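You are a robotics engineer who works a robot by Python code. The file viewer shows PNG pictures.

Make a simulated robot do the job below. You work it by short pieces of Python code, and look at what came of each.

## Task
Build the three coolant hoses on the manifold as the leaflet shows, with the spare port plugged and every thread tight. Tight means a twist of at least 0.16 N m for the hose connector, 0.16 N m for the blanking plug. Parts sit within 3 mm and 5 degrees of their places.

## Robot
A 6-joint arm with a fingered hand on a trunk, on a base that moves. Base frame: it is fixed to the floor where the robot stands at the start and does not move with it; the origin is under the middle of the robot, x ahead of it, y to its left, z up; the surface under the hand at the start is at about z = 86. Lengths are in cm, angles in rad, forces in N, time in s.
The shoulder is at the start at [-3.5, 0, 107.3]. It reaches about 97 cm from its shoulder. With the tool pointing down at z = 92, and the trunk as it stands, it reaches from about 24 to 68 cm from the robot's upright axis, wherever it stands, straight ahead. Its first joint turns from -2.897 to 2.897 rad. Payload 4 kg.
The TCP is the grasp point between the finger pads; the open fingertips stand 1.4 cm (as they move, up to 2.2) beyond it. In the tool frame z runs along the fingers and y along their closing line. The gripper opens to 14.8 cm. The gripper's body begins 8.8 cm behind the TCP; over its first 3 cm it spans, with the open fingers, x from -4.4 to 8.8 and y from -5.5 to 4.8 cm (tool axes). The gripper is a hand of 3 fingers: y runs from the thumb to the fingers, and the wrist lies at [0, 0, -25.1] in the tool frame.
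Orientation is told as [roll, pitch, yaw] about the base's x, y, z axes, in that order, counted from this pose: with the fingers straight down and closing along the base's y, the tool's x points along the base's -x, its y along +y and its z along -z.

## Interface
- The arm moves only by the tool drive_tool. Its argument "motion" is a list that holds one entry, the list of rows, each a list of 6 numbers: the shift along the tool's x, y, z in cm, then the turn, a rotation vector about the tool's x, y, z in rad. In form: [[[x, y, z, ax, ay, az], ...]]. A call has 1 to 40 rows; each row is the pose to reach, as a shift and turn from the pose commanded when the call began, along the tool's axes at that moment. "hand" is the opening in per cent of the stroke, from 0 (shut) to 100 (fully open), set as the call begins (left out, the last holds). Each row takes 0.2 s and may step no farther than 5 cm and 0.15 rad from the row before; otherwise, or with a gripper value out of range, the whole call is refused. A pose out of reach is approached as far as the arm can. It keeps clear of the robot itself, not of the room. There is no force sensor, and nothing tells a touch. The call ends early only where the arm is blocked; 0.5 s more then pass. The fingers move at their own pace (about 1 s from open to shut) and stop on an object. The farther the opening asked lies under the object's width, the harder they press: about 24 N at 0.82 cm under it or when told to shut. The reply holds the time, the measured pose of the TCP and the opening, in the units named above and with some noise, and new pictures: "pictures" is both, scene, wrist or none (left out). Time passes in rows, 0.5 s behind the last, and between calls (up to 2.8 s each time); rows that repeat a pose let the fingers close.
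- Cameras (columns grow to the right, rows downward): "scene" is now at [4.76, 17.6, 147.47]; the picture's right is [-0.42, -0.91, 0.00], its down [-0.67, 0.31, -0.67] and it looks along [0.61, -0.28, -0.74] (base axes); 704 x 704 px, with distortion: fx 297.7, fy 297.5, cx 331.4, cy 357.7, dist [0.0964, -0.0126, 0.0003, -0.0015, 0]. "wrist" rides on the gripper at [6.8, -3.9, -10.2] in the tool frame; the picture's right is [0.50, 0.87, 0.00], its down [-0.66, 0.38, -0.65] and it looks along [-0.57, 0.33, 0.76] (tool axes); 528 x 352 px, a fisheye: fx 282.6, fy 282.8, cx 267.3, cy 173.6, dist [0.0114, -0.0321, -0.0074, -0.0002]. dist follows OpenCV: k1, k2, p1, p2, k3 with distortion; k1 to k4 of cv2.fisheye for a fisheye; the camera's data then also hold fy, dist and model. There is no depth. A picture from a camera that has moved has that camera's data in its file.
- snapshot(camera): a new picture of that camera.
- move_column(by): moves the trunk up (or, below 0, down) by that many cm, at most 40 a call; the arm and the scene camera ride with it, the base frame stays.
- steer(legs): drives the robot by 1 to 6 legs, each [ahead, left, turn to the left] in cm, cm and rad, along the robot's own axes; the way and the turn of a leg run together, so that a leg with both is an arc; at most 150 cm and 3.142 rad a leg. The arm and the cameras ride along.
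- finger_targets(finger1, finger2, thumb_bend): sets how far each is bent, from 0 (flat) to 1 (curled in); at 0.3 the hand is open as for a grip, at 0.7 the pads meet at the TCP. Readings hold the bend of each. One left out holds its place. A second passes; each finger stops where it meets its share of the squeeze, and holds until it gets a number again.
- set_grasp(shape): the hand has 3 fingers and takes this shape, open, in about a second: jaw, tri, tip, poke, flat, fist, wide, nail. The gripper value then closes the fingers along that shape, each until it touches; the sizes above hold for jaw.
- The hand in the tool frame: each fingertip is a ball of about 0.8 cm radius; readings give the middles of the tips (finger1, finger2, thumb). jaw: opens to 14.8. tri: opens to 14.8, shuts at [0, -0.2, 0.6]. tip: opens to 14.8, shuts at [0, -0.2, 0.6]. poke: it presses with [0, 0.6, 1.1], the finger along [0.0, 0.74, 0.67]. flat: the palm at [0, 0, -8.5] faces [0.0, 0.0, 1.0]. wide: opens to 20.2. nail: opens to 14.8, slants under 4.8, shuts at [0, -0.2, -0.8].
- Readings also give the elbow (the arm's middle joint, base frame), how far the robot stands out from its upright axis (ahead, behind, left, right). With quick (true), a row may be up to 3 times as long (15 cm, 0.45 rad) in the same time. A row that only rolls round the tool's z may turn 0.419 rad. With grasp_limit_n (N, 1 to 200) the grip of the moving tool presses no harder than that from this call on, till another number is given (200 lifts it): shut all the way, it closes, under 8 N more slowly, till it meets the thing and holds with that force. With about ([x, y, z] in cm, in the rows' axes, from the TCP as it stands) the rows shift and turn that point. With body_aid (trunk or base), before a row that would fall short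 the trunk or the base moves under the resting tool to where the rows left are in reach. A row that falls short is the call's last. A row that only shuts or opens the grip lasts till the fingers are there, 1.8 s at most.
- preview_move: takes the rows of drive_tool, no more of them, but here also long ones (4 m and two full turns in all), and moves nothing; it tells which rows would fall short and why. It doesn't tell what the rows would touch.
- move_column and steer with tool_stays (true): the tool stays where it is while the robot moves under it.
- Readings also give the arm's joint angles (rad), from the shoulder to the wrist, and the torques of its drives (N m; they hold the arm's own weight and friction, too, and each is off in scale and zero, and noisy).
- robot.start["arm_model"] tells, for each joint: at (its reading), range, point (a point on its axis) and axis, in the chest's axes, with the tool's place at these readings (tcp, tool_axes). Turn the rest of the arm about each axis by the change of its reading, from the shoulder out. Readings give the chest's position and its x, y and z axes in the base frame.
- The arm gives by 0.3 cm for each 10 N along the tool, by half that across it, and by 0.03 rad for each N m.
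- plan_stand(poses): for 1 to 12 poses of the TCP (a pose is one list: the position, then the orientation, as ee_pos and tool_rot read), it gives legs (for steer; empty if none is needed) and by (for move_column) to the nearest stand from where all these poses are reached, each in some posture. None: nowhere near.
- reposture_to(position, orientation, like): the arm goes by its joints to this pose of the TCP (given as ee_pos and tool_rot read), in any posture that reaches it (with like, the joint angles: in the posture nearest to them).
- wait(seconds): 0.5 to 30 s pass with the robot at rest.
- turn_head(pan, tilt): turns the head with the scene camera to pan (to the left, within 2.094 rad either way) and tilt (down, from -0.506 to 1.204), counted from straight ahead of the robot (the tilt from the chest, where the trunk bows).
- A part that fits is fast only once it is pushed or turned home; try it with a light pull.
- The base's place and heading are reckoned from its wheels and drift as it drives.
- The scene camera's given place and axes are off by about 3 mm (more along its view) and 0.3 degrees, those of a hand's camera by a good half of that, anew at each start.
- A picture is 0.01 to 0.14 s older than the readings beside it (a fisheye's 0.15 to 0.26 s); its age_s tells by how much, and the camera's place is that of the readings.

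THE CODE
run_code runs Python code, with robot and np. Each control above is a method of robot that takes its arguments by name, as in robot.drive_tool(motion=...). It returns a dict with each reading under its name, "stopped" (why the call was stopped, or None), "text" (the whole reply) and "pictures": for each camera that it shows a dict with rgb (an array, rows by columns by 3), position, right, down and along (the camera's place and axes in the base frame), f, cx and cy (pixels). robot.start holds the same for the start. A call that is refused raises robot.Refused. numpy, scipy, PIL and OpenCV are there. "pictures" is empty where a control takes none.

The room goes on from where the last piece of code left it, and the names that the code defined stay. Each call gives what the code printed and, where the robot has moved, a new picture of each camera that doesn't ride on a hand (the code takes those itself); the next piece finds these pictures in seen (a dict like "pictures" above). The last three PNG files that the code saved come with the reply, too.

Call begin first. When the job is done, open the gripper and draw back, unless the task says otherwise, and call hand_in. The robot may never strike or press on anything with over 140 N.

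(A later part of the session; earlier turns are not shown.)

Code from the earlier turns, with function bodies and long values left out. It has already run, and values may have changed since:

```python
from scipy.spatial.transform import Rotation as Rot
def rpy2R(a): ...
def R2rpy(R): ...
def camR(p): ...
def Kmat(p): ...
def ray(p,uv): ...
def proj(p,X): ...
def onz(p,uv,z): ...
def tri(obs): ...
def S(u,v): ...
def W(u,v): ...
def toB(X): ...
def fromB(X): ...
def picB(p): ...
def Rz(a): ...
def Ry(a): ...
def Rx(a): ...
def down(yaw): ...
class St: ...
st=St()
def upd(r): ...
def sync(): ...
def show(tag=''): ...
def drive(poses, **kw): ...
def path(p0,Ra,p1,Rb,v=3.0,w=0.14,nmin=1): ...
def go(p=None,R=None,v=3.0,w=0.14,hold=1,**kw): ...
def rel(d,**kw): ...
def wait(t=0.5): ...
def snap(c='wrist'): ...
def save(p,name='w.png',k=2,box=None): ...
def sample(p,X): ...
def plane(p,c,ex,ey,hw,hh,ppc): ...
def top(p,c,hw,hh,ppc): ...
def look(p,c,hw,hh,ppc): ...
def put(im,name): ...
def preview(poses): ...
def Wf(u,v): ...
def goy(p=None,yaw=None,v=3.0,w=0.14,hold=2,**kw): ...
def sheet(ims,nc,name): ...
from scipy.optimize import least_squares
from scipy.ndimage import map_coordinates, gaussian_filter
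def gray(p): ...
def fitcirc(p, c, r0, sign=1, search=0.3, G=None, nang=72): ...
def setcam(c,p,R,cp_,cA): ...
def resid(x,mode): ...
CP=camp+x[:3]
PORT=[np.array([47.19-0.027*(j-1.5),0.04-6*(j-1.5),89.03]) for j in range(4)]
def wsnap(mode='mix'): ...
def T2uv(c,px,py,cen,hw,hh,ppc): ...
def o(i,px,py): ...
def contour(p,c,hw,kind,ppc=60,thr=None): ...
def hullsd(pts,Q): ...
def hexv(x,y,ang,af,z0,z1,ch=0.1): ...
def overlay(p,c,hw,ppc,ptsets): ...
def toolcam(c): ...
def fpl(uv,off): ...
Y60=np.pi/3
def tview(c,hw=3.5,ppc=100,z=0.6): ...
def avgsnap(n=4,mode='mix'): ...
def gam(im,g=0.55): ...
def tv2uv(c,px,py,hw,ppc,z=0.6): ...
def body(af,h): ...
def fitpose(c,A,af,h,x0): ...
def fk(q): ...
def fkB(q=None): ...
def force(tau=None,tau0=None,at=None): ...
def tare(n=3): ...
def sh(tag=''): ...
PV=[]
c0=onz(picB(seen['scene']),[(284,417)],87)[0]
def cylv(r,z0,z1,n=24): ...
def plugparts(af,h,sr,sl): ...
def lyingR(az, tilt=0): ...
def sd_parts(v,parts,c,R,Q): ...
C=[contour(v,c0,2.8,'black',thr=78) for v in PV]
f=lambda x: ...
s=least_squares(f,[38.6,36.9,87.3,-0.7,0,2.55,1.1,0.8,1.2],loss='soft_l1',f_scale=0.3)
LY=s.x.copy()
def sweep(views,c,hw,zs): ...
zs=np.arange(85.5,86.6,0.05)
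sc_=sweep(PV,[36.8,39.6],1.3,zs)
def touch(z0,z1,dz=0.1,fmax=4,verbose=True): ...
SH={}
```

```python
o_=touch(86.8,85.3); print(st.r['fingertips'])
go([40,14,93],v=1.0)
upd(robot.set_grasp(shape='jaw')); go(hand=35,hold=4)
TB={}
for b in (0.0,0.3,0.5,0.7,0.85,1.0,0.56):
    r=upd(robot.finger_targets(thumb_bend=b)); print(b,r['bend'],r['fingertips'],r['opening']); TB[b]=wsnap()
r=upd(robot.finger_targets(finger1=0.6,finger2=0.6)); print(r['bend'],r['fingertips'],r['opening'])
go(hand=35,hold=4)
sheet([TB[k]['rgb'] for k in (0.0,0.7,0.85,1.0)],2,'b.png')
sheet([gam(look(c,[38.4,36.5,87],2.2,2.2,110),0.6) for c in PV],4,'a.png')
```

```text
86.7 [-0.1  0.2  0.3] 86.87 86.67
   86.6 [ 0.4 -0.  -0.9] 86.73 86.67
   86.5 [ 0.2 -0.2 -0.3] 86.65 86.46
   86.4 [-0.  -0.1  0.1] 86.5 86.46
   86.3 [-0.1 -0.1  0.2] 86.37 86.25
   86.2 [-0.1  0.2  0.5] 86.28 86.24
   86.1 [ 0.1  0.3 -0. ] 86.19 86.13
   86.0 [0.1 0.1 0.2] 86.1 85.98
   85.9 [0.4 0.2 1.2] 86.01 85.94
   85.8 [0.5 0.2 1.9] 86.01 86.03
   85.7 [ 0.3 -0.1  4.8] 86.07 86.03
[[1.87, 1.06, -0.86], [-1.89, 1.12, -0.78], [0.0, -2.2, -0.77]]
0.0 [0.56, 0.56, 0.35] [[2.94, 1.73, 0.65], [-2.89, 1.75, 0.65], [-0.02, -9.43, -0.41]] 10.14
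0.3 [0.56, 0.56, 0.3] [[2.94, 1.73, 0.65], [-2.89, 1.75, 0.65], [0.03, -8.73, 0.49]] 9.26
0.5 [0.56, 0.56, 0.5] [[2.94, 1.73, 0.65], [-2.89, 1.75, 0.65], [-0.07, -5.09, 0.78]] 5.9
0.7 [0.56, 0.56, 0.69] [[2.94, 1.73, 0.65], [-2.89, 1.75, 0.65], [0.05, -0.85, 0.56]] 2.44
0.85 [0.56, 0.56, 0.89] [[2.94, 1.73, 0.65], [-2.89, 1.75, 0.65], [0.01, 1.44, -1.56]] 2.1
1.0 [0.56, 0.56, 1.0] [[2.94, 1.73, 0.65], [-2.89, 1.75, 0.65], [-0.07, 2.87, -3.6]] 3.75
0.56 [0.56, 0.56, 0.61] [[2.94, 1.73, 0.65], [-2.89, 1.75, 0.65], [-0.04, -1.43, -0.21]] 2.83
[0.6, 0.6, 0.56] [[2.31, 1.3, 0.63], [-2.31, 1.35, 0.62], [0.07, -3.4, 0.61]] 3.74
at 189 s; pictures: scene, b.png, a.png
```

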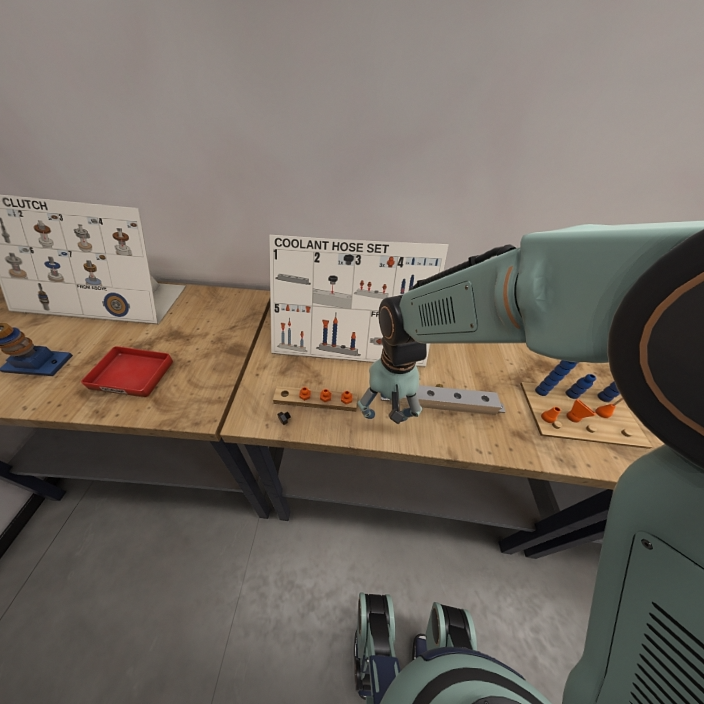

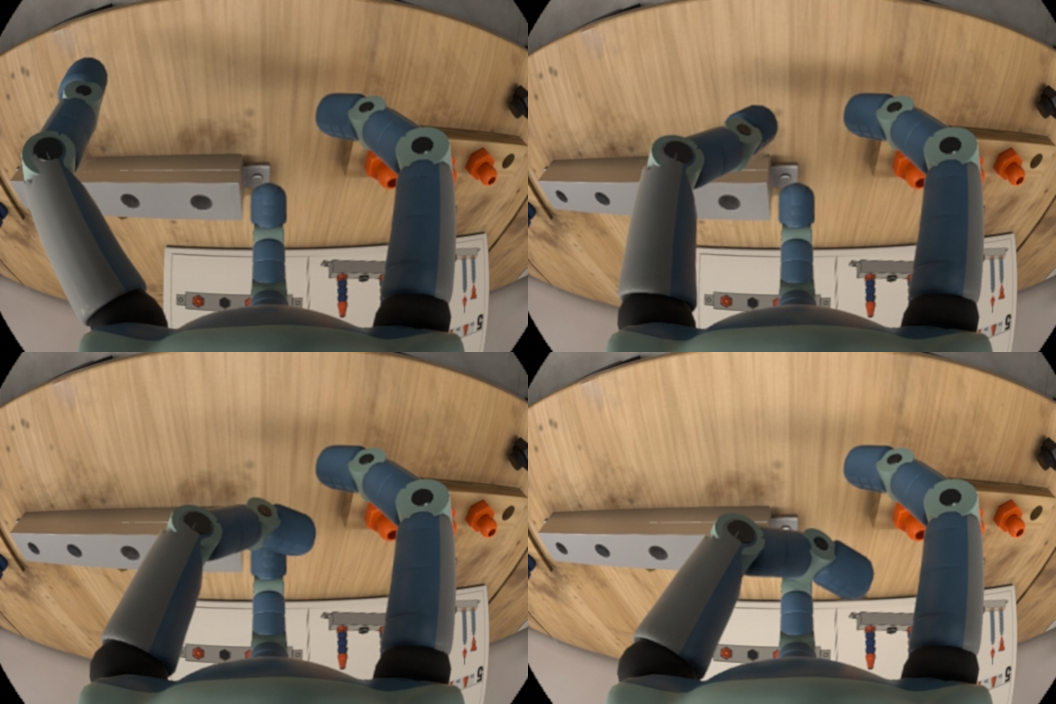

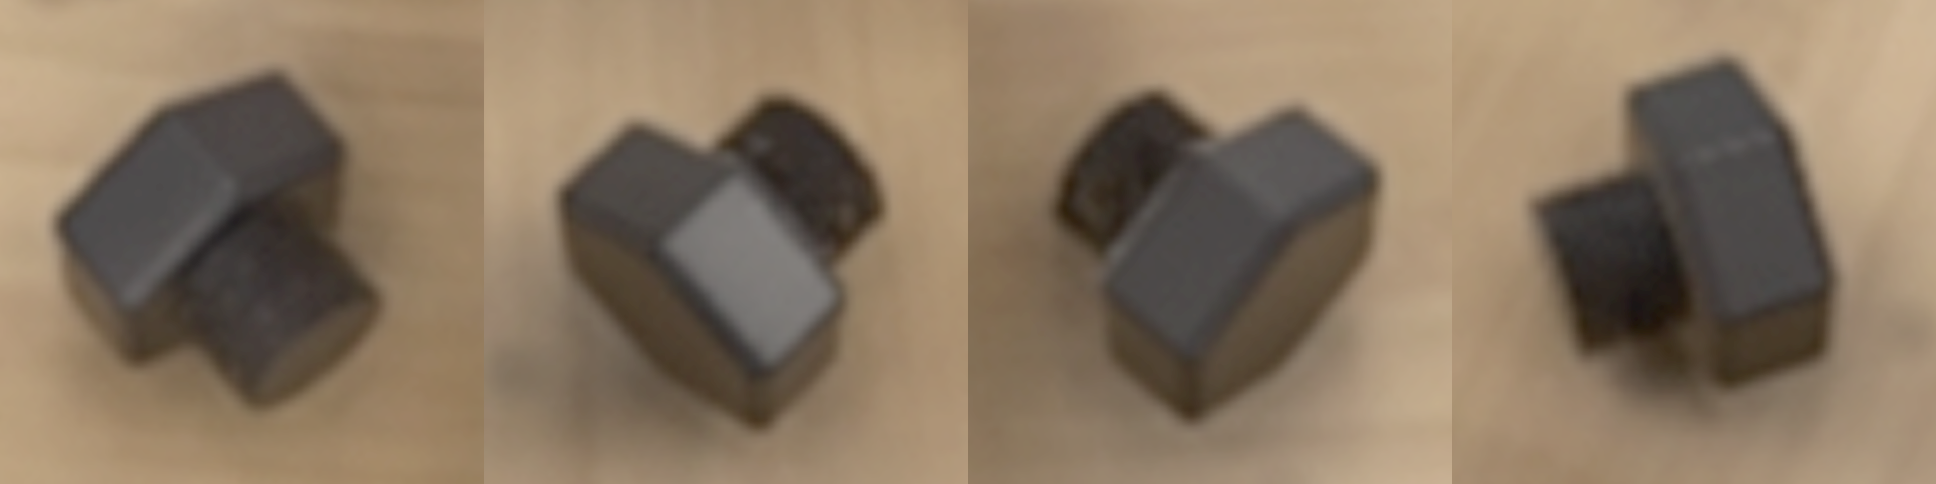

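```python
def l2uv(p,c,hw,ppc,px,py):
    c=np.array(c,float); d=c-p['position']; d/=np.linalg.norm(d); ex=np.cross(d,[0,0,1]); ex/=np.linalg.norm(ex); ey=np.cross(d,ex)
    return proj(p,c+((px+.5)/ppc-hw)*ex+((py+.5)/ppc-hw)*ey)[0]
def o(i,px,py): return (PV[i],l2uv(PV[i],[38.4,36.5,87],2.2,110,px-484*i,py))
for n,ob in [('ridge head',[o(0,165,107),o(1,660,250),o(2,1275,228),o(3,1782,130)]),('ridge under',[o(0,235,190),o(1,738,172),o(2,1200,150),o(3,1680,160)]),
  ('A head',[o(0,56,222),o(1,560,195),o(2,1380,175),o(3,1728,56)]),('A under',[o(0,130,305),o(1,636,121),o(2,1297,106),o(3,1626,92)]),
  ('B head',[o(0,280,67),o(1,763,375),o(2,1192,360),o(3,1832,285)]),('B under',[o(0,345,150),o(1,842,295),o(2,1105,287),o(3,1720,322)]),
  ('B low head',[o(1,762,432),o(2,1195,422),o(3,1825,352)])]:
    print(n,*tri(ob))
C=[contour(v,c0,2.8,'black',thr=62) for v in PV]
f=lambda x:np.concatenate([sd_parts(v,plugparts(*x[5:9]),x[:3],lyingR(x[3],x[4])@Rz(x[9]),c) for v,c in zip(PV,C)])
s=least_squares(f,[38.15,36.8,87.0,-0.86,0,2.55,1.1,0.8,1.2,0.52],loss='cauchy',f_scale=0.4); print(s.x,np.sqrt(np.mean(s.fun**2)))
LY=s.x.copy()
sheet([overlay(v,c0,2.6,80,[(c,(0,255,0))]+[(proj(v,LY[:3]+P@(lyingR(LY[3],LY[4])@Rz(LY[9])).T),(255,0,0)) for P in plugparts(*LY[5:9])]) for v,c in zip(PV,C)],4,'a.png')
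```

```text
ridge head [37.776 37.086 88.342] [array([-1.5, -0.3]), array([-0.1,  0.3]), array([-1.9,  0.3]), array([-0.4, -0.3])]
ridge under [38.41  36.365 88.389] [array([-0.9,  0.4]), array([-0.5,  0. ]), array([-1. , -0.3]), array([ 0.2, -0.1])]
A head [37.335 36.768 88.75 ] [array([-7.8, 15.7]), array([-19.8, -12.8]), array([5.5, 1.7]), array([-5.9,  0.4])]
A under [37.995 36.092 88.736] [array([-7.3, 16.3]), array([-19.9, -12. ]), array([5.9, 1. ]), array([-5.8,  0.5])]
B head [38.178 37.449 86.844] [array([  6.8, -13. ]), array([19.5, 15.3]), array([-7.1,  2.1]), array([4.7, 2.6])]
B under [38.893 36.657 86.816] [array([  6. , -13.2]), array([19.1, 14.4]), array([-7.4,  2.1]), array([4.5, 2.8])]
B low head [37.934 36.92  83.837] [array([10.5,  3.9]), array([-8.8,  0.4]), array([10.8, -1.5])]
[38.094 36.744 86.928 -0.817  0.01   2.488  1.059  0.77   1.087  0.512] 1.4489362980059337
at 189 s; pictures: a.png
```

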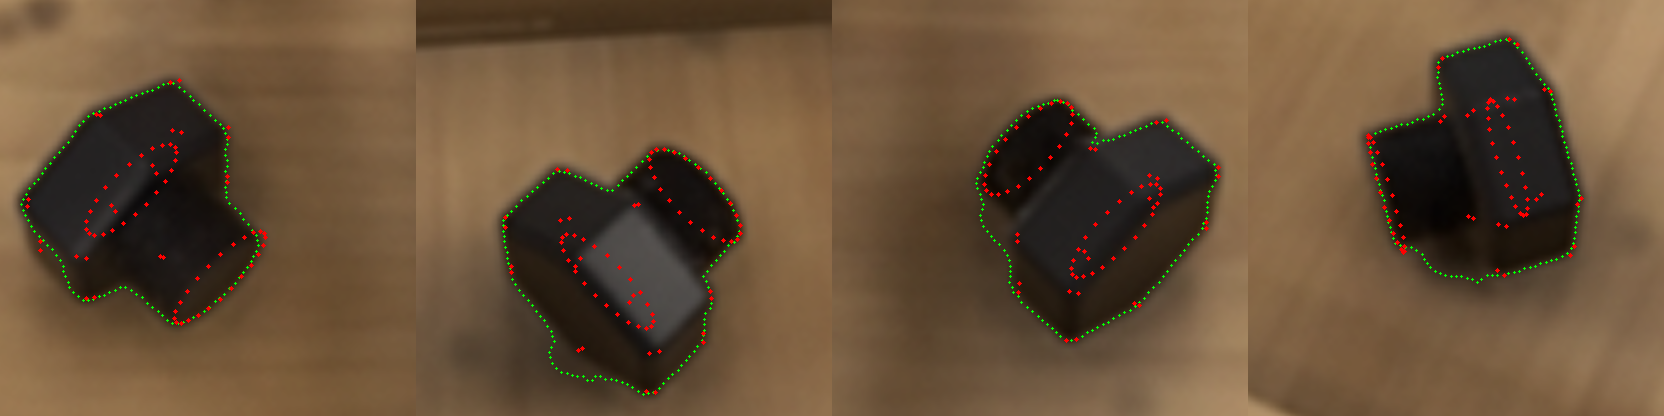

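```python
az=-0.817; tau_=np.radians(58)
def lean(az,t): return Rz(az)@Ry(-t)@down(np.pi/2)
Rp=lean(az,tau_); pin=np.array([0,1.2,0.6]); hc=np.array([38.094,36.744,86.95])
Tp=hc-Rp@pin; print(Tp,Rp[:,2])
print(preview([(np.array([38,36,97.]),lean(az,0)),(Tp+[0,0,8],Rp),(Tp,Rp)]))
Rq=lean(-0.524,np.radians(-20)); print(preview([(np.array([38,36,97.]),lean(az,0)),(np.array([44.4,37.57,88.5])-Rq@pin,Rq)]))
```

```text
[38.181 36.651 88.286] [ 0.58  -0.618 -0.53 ]
every row is in reach
fingertips at the last pose, as now bent (base frame): [[31.4, 17.3, 86.6], [33.7, 22.7, 86.6], [35.0, 18.9, 90.9]]
every row is in reach
fingertips at the last pose, as now bent (base frame): [[37.4, 20.3, 88.7], [38.1, 26.1, 88.7], [42.5, 22.7, 87.0]]
at 189 s; pictures: scene
```

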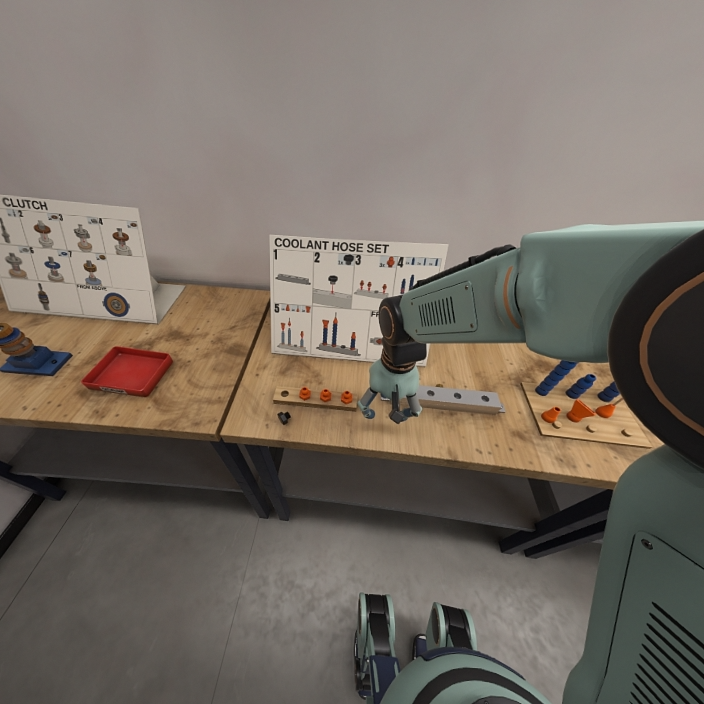

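```python
def goabout(c1,R1,loc,v=2.0,w=0.1,hold=2,**kw):
    c0_=st.cp+st.cR@loc; P=path(c0_,st.cR,np.array(c1,float),R1,v,w); P=[(c-R@loc,R) for c,R in P]; P+=[P[-1]]*hold
    return drive(P,**kw)
go([39,30,97],lean(az,0),hand=29,grasp_limit_n=6)
goabout(hc+[0,0,9],lean(az,0),pin)
goabout(hc+[0,0,7],Rp,pin,w=0.07); print(st.q,st.r['elbow']); tare(1)
goabout(hc+[0,0,2.5],Rp,pin,v=0.7,hold=3); sh(); print(st.r['fingertips'])
k0=avgsnap(2)
def plugpts(v,c,R): return [(proj(v,c+P@R.T),(255,0,0)) for P in plugparts(2.5,1.08,0.78,1.1)]
RL=lyingR(LY[3],LY[4])@Rz(LY[9])
put(overlay(k0,hc+[0,0,1],5,90,plugpts(k0,LY[:3],RL)+[(proj(k0,st.cp+np.array(st.r['fingertips'])@st.cR.T),(0,255,0))]),'a.png')
```

```text
[-1.096  0.77   0.     1.464 -1.051  1.51  -0.724] [14.63, 0.28, 128.86]
 t 198.8 cmd [38.18 36.65 90.79] fk-cmd [ 0.01 -0.01  0.13] m-cmd [ 0.03 -0.02  0.17] F [ 1.  -0.1 -0.8] t7 -0.05 q7 -0.665 op 4.3
[[2.5, 1.36, 0.6], [-2.49, 1.54, 0.56], [0.01, -3.03, 0.6]]
at 199 s; pictures: scene, a.png
```

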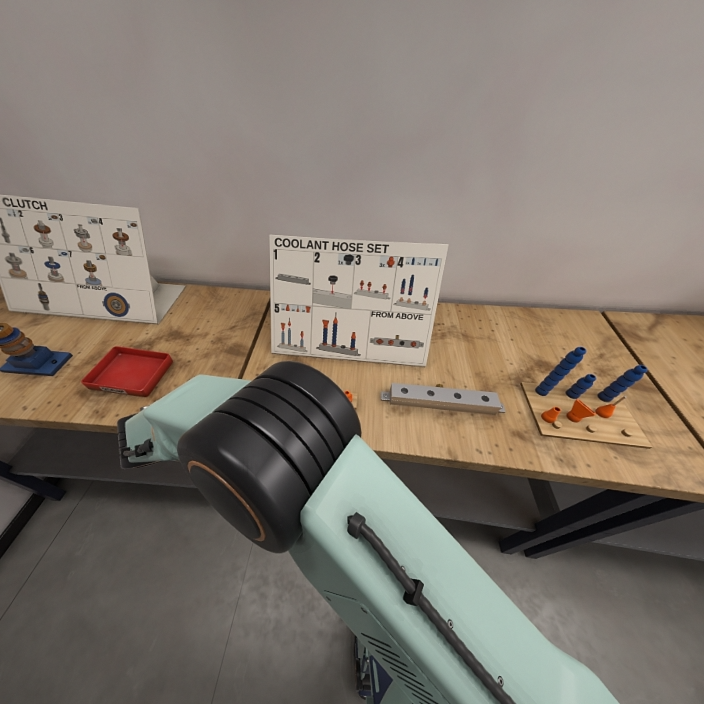

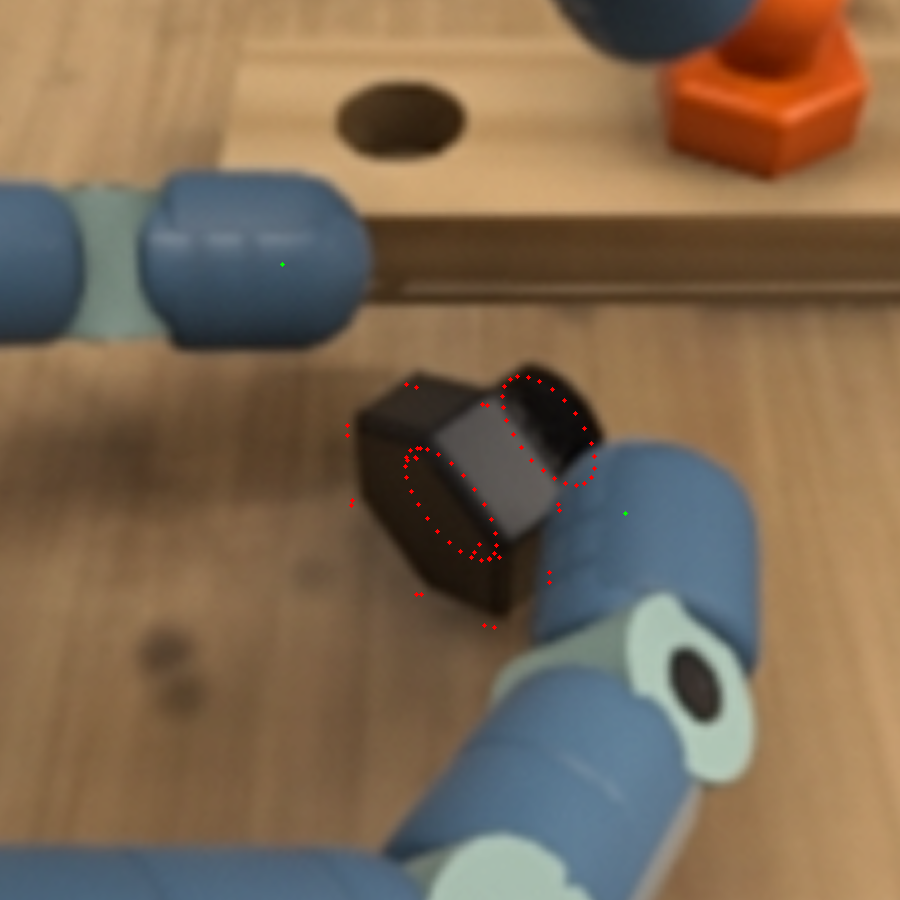

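```python
CP=CP+np.array([0,0,-0.17]); DZ=0.17
PORT=[p_+[0,0,DZ] for p_ in PORT]; ZT=85.85; ZR=87.62; LY[2]+=DZ; hc=np.array([38.094,36.744,87.12])
for h in (1.2,0.6,0.3,0.0):
    goabout(hc+[0,0,h],Rp,pin,v=0.4,hold=1); sh(h)
    if force()[2]>4: break
k1=avgsnap(2)
r=upd(robot.finger_targets(finger1=0.7,finger2=0.7)); wait(1.0); sh(); print(st.r['fingertips'],st.r['bend'])
k2=avgsnap(2)
sheet([overlay(k,hc,4,100,plugpts(k,LY[:3],RL)+[(proj(k,k['cp']+k['tips']@k['cR'].T),(0,255,0))]) for k in(k1,k2)],2,'a.png')
```

```text
1.2 t 199.7 cmd [38.18 36.65 89.66] fk-cmd [0.04 0.11 0.22] m-cmd [0.15 0.13 0.06] F [ 0.9  0.3 -0.8] t7 -0.02 q7 -0.651 op 4.3
0.6 t 200.4 cmd [38.18 36.65 89.06] fk-cmd [0.03 0.08 0.1 ] m-cmd [ 0.05  0.07 -0.07] F [ 0.2  0.3 -0.6] t7 0.02 q7 -0.644 op 4.3
0.3 t 200.9 cmd [38.18 36.65 88.76] fk-cmd [0.04 0.1  0.12] m-cmd [-0.    0.16  0.06] F [ 0.8  0.4 -0.8] t7 0.05 q7 -0.641 op 4.3
0.0 t 201.5 cmd [38.18 36.65 88.46] fk-cmd [0.02 0.1  0.16] m-cmd [0.15 0.06 0.05] F [ 0.4  0.3 -0.6] t7 0.01 q7 -0.637 op 4.3
 t 203.7 cmd [38.18 36.65 88.46] fk-cmd [0.02 0.1  0.16] m-cmd [0.15 0.05 0.05] F [ 0.9  0.3 -0.9] t7 -0.06 q7 -0.637 op 3.2
[[2.08, 1.16, 0.89], [-2.13, 1.18, 0.9], [0.01, -3.03, 0.6]] [0.6, 0.6, 0.58]
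at 204 s; pictures: scene, a.png
```

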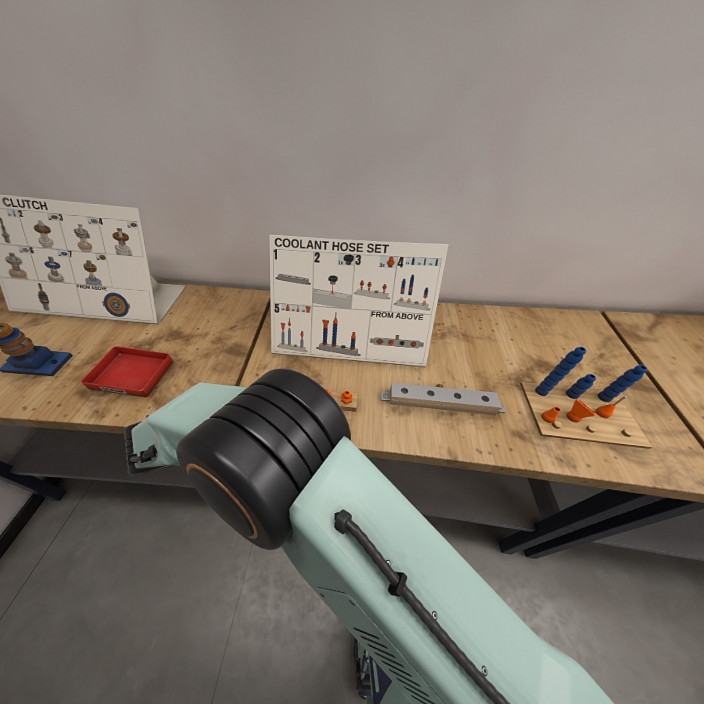

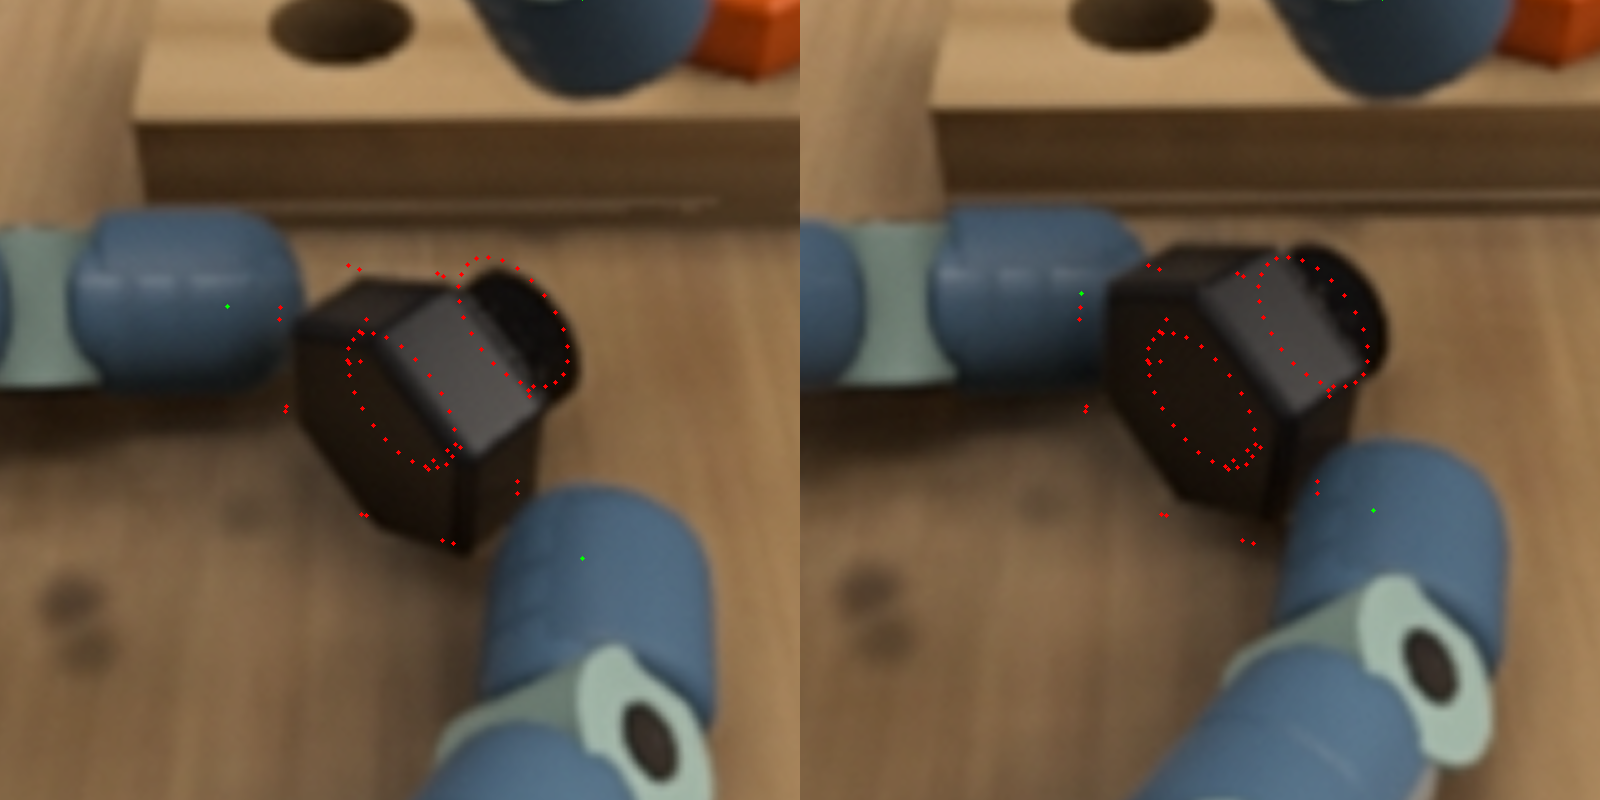

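```python
print(fitcirc(k2,[44.4,37.57,ZR],0.94), fitcirc(k0,[44.4,37.57,ZR],0.94))
goabout(hc+[0,0,1.5],Rp,pin,v=0.4,hold=3); sh(); print(st.r['fingertips'])
k3=avgsnap(2)
wait(3); k4=avgsnap(2); print(st.r['fingertips'])
sheet([gam(tview(k,3.2,100,z=0.9),0.7) for k in(k2,k3,k4)],3,'a.png')
```

```text
(array([44.382, 37.403, 87.62 ]), np.float64(0.91848051630257), np.float64(0.015347033680139894)) (array([44.38 , 37.424, 87.62 ]), np.float64(0.9081451607747808), np.float64(0.013787767936415406))
 t 205.1 cmd [38.18 36.65 89.96] fk-cmd [0.03 0.07 0.13] m-cmd [0.02 0.04 0.07] F [ 0.4  0.4 -0.7] t7 -0.01 q7 -0.656 op 3.2
[[2.08, 1.16, 0.89], [-2.13, 1.18, 0.9], [0.01, -3.03, 0.6]]
[[2.08, 1.16, 0.89], [-2.13, 1.18, 0.9], [0.01, -3.03, 0.6]]
at 208 s; pictures: scene, a.png
```

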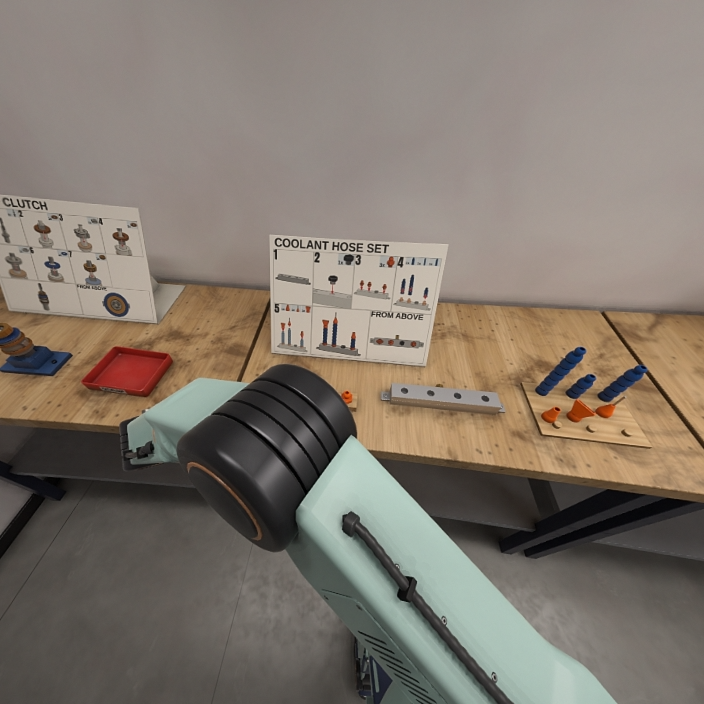

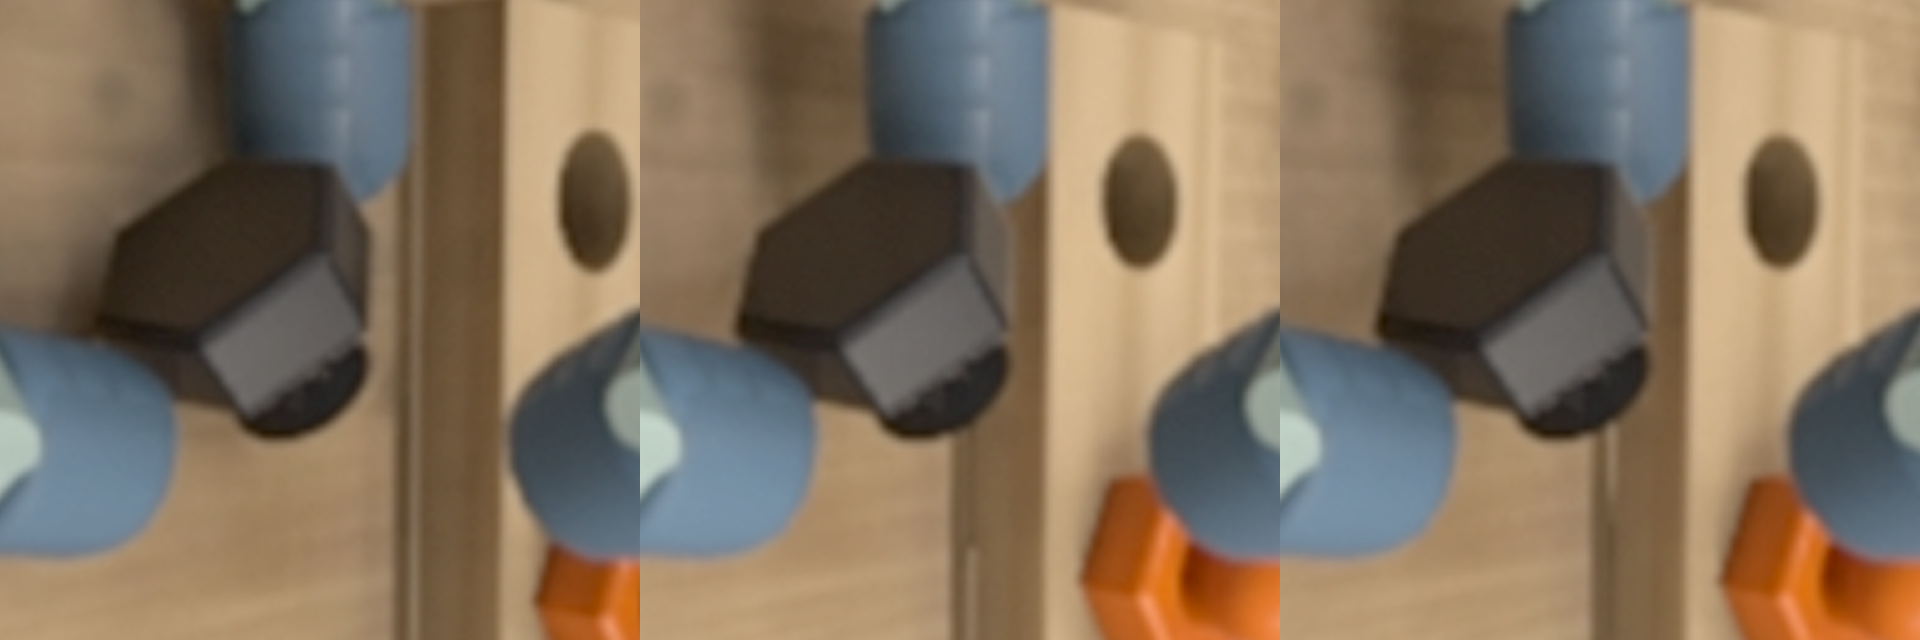

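```python
def hexcorners(af,h,ch=0.08):
    a=np.arange(6)*np.pi/3; r=af/2/np.cos(np.pi/6)
    return np.vstack([np.c_[r*np.cos(a),r*np.sin(a),z+0*a] for z in(h/2-ch,-h/2+ch)])
def fitcorners(c,pts,x0,R0_,hw,ppc,z,af=2.52,h=1.1,prior=None):
    t=toolcam(c); uv=np.array([tv2uv(c,*p_,hw,ppc,z) for p_ in pts]); B=hexcorners(af,h)
    x=np.r_[x0,0,0,0]
    pr=proj(t,x[:3]+B@R0_.T); pr=pr-pr.mean(0)*0
    idx=[np.argmin(np.linalg.norm(pr-u,axis=1)) for u in uv]
    def f(x):
        e=(proj(t,x[:3]+B[idx]@(Rot.from_rotvec(x[3:]).as_matrix()@R0_).T)-uv).ravel()
        return e if prior is None else np.r_[e,prior(x)]
    s=least_squares(f,x); return s.x[:3],Rot.from_rotvec(s.x[3:]).as_matrix()@R0_,idx,np.sqrt(np.mean(s.fun**2)),s.x[3:]
pts=[(233,160),(334,166),(326,254),(198,347),(98,330),(117,235),(367,332),(244,412),(371,235)]
RLt=Rp.T@RL
pp_,Rr_,idx,e,dr=fitcorners(k3,pts,[0,1.2,0.9],RLt,3.2,100,0.9); print(pp_,idx,e,dr,Rr_[:,2],RLt[:,2])
pp_,Rr_,idx,e,dr=fitcorners(k3,pts,[0,1.2,0.9],RLt,3.2,100,0.9,prior=lambda x:[(x[0]+0.02)/0.05]); print(pp_,idx,e,dr,Rr_[:,2],RLt[:,2])
```

```text
[-0.007  0.973  0.897] [np.int64(3), np.int64(2), np.int64(1), np.int64(0), np.int64(5), np.int64(4), np.int64(7), np.int64(6), np.int64(8)] 0.39056797701486945 [-0.066 -0.01  -0.001] [ 0.009  0.464 -0.886] [-0.     0.521 -0.853]
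[-0.017  0.98   0.914] [np.int64(3), np.int64(2), np.int64(1), np.int64(0), np.int64(5), np.int64(4), np.int64(7), np.int64(6), np.int64(8)] 0.38107089767191077 [-0.067 -0.01  -0.001] [ 0.01   0.463 -0.886] [-0.     0.521 -0.853]
at 208 s; pictures: none, as the robot has not moved
```

```python
pl_c=pp_.copy(); pl_R=Rr_.copy(); stud=pl_c-pl_R[:,2]*1.65
goabout([39.5,38,92.3],Rp,pl_c,v=1.0,hold=0)
goabout([42,39,92.6],lean(-0.6,0.1),pl_c,v=1.0,w=0.07,hold=0); print(st.r['opening'])
Rq=lean(-0.524,np.radians(-25))
goabout([44.38,37.57,ZR+3.2],Rq,stud,v=1.0,w=0.07,hold=4); tare(2); sh(); print(st.r['fingertips'],Rq@pl_R[:,2])
k5=avgsnap(2)
def circ(c,r,n=48): a=np.arange(n)*2*np.pi/n; return np.array(c)+np.c_[r*np.cos(a),r*np.sin(a),0*a]
put(overlay(k5,st.cp+[0,0,-2],5,90,plugpts(k5,st.cp+st.R@pl_c,st.R@pl_R)+[(proj(k5,circ([44.38,37.57,ZR],0.94)),(0,255,0))]),'a.png')
```

```text
3.19
 t 215.8 cmd [45.4  36.94 92.88] fk-cmd [0.02 0.08 0.16] m-cmd [ 0.09 -0.03  0.1 ] F [-0.1 -0.   0. ] t7 -0.03 q7 -2.189 op 3.19
[[2.08, 1.16, 0.89], [-2.13, 1.18, 0.9], [0.01, -3.03, 0.6]] [-0.044  0.014  0.999]
at 216 s; pictures: scene, a.png
```

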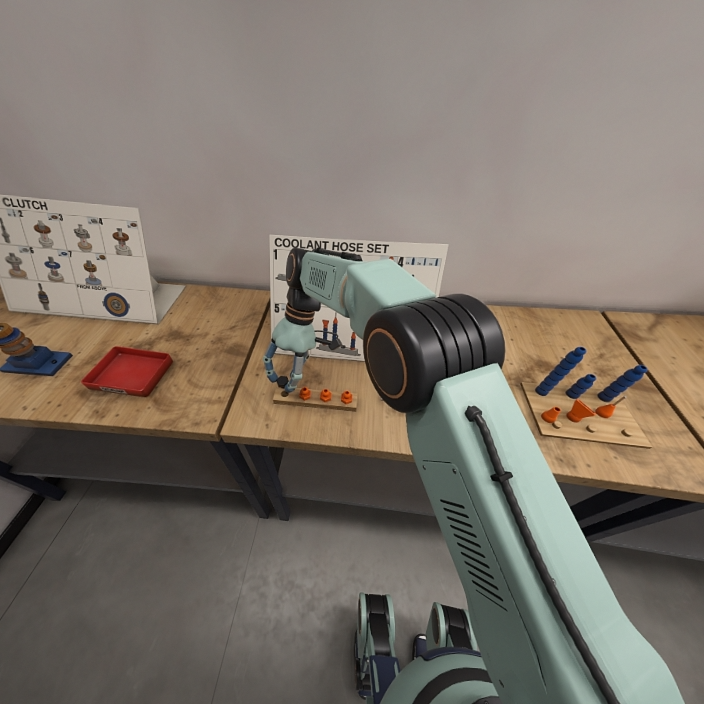

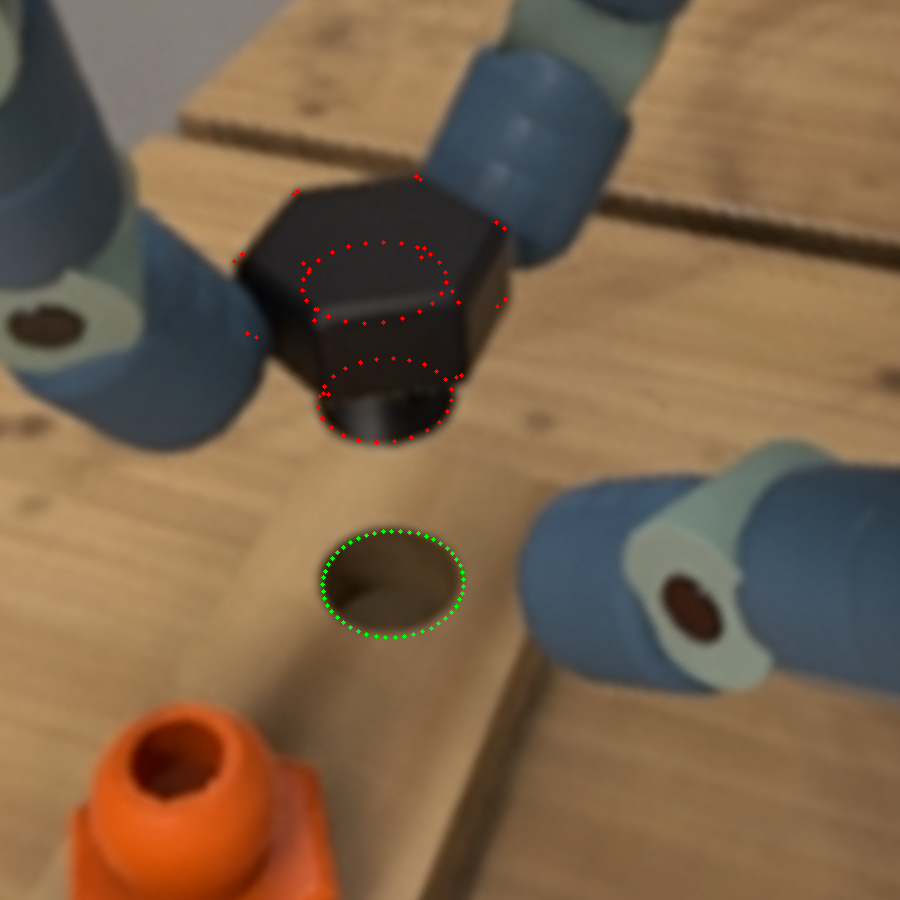

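```python
goabout([44.37,37.58,ZR+0.5],Rq,stud,v=0.6,hold=1); tare(2)
for h in (0.2,0.0,-0.2,-0.4,-0.55,-0.7):
    goabout([44.37,37.58,ZR+h],Rq,stud,v=0.2,hold=1); sh(h)
    if force()[2]>2.5: break
wait(0.5); k6=avgsnap(2)
put(overlay(k6,st.cp+[0,0,-1],4,100,plugpts(k6,st.cp+st.R@pl_c,st.R@pl_R)+[(proj(k6,circ([44.38,37.57,ZR],0.94)),(0,255,0))]),'a.png'); print(st.r['fingertips'])
```

```text
0.2 t 218.5 cmd [45.39 36.95 89.88] fk-cmd [ 0.   -0.    0.08] m-cmd [ 0.15 -0.01  0.13] F [-0.1 -0.3  0.5] t7 0.0 q7 -2.21 op 3.19
0.0 t 219.2 cmd [45.39 36.95 89.68] fk-cmd [0.03 0.02 0.14] m-cmd [ 0.03 -0.03  0.14] F [-0.1 -0.2  0.3] t7 0.02 q7 -2.21 op 3.19
-0.2 t 220.2 cmd [45.39 36.95 89.48] fk-cmd [ 0.11 -0.06  0.1 ] m-cmd [ 0.16 -0.01  0.02] F [-0.1 -0.1 -0.1] t7 0.03 q7 -2.211 op 3.19
-0.4 t 220.9 cmd [45.39 36.95 89.28] fk-cmd [ 0.03 -0.05  0.21] m-cmd [ 0.01 -0.05  0.01] F [-0.2 -0.3 -0.1] t7 0.01 q7 -2.213 op 3.19
-0.55 t 221.4 cmd [45.39 36.95 89.13] fk-cmd [-0.    0.09  0.1 ] m-cmd [0.02 0.06 0.08] F [-0.3 -0.2  0.1] t7 -0.03 q7 -2.213 op 3.19
-0.7 t 222.1 cmd [45.39 36.95 88.98] fk-cmd [ 0.05 -0.01  0.19] m-cmd [ 0.12 -0.08  0.14] F [0.2 0.1 2.9] t7 0.02 q7 -2.215 op 3.18
[[2.08, 1.16, 0.89], [-2.13, 1.18, 0.9], [0.01, -3.03, 0.6]]
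at 223 s; pictures: scene, a.png
```

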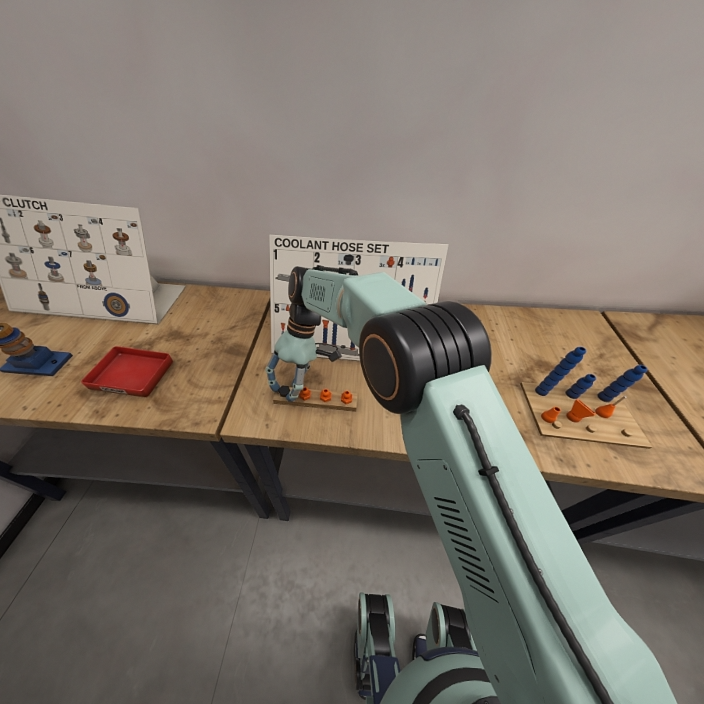

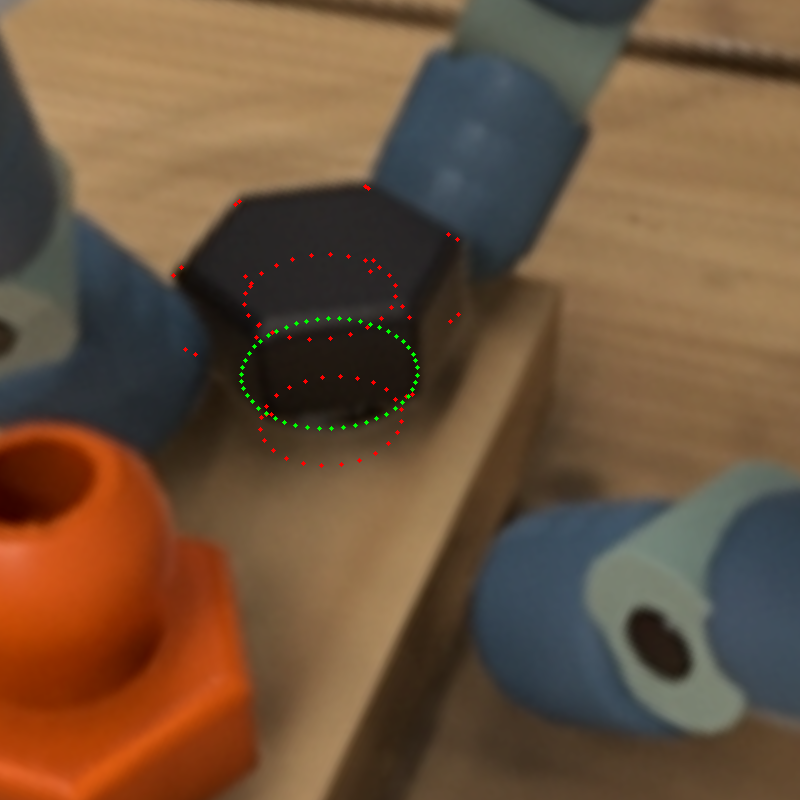

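```python
goabout([44.37,37.58,ZR-0.52],Rq,stud,v=0.2,hold=1)
go(hand=29,hold=5); print(st.r['fingertips'])
rel([0,0,5],v=0.8)
go([44.4,37.57,95],down(Y60),v=1.0,w=0.1,hold=3); st.yaw=Y60
upd(robot.set_grasp(shape='nail')); goy(hand=27,hold=5); print(st.r['opening'],st.r['fingertips'])
m0=avgsnap(2)
c=contour(m0,[44.4,37.55,88.3],2.6,'black',thr=66)
s=least_squares(lambda x:hullsd(proj(m0,hexv(x[0],x[1],x[2],2.5,ZR,ZR+1.1)),c),[44.4,37.57,0.5],loss='cauchy',f_scale=0.3); print(s.x)
put(overlay(m0,[44.4,37.57,88.3],4,100,[(c,(0,255,0)),(proj(m0,hexv(*s.x,2.5,ZR,ZR+1.1)),(255,0,0))]),'a.png')
```

```text
[[2.63, 1.59, 0.62], [-2.58, 1.44, 0.65], [0.01, -3.03, 0.6]]
4.05 [[2.42, 1.38, -0.86], [-2.4, 1.47, -0.74], [0.05, -2.87, -0.89]]
[44.522 37.543  0.473]
at 233 s; pictures: scene, a.png
```

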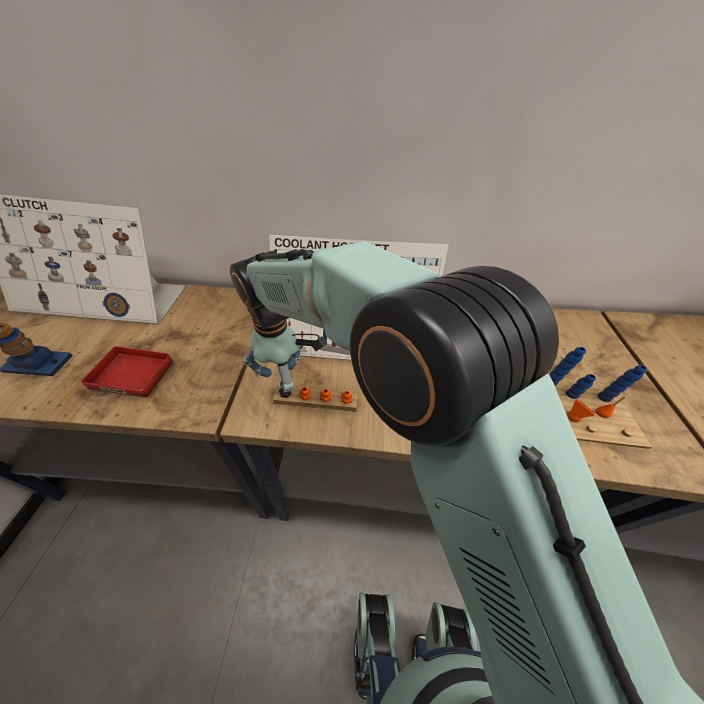

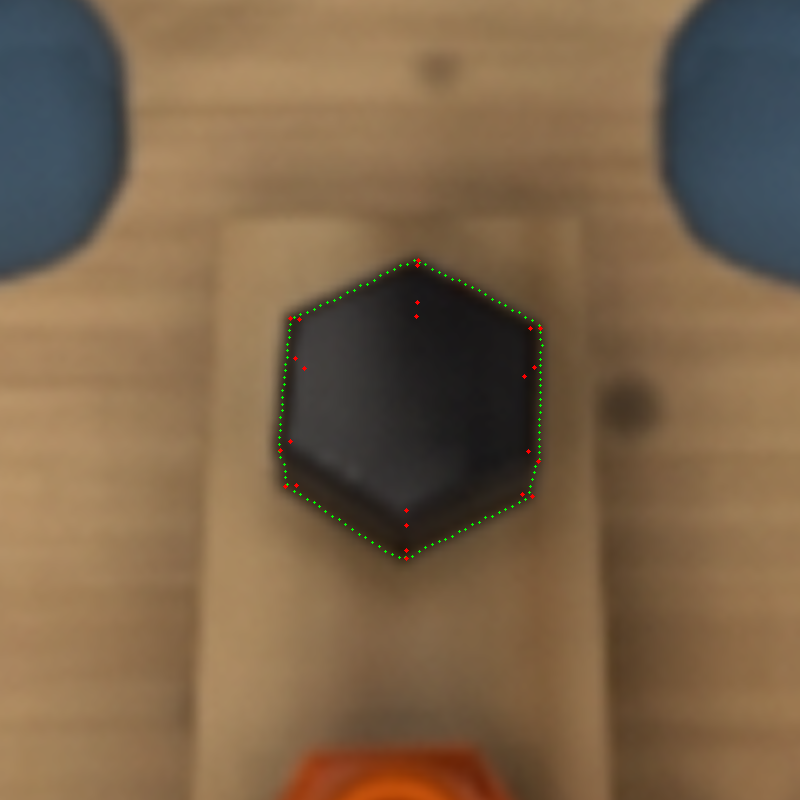

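```python
goy([44.48,37.55,91],1.52,v=1.0)
o_=touch(88.1,87.3,fmax=2.5)
zc=o_[-1][0]+o_[-1][1]*0.03; print('contact z',zc)
goy([44.48,37.55,zc+0.15],hold=2); sh()
n0=avgsnap(2)
goy(hand=0,grasp_limit_n=6,hold=6); sh(); print(st.r['fingertips'],st.r['bend'])
n1=avgsnap(2)
sheet([gam(tview(k,3.5,110,z=-0.5),0.7) for k in(n0,n1)],2,'a.png')
```

```text
88.0 [ 0.   0.1 -0.5] 88.05 88.05
   87.9 [ 0.3 -0.1 -1. ] 88.02 87.89
   87.8 [-0.2 -0.1  0.2] 87.9 87.81
   87.7 [0.4 0.3 0.9] 87.9 87.77
   87.6 [0.  0.6 1.9] 87.82 87.78
   87.5 [-1.3  0.3  6. ] 87.78 87.78
contact z 87.67961113687987
 t 241.6 cmd [44.48 37.55 87.83] fk-cmd [-0.01 -0.01  0.13] m-cmd [0.05 0.08 0.09] F [-0.6  0.2  1. ] t7 0.01 q7 -2.337 op 3.95
 t 243.7 cmd [44.48 37.55 87.83] fk-cmd [-0.   -0.02  0.13] m-cmd [ 0.07 -0.15 -0.07] F [-0.8  0.  -0.9] t7 -0.03 q7 -2.335 op 2.76
[[1.75, 0.95, -0.89], [-1.72, 0.94, -0.95], [-0.04, -2.37, -0.87]] [0.69, 0.69, 0.55]
at 244 s; pictures: scene, a.png
```

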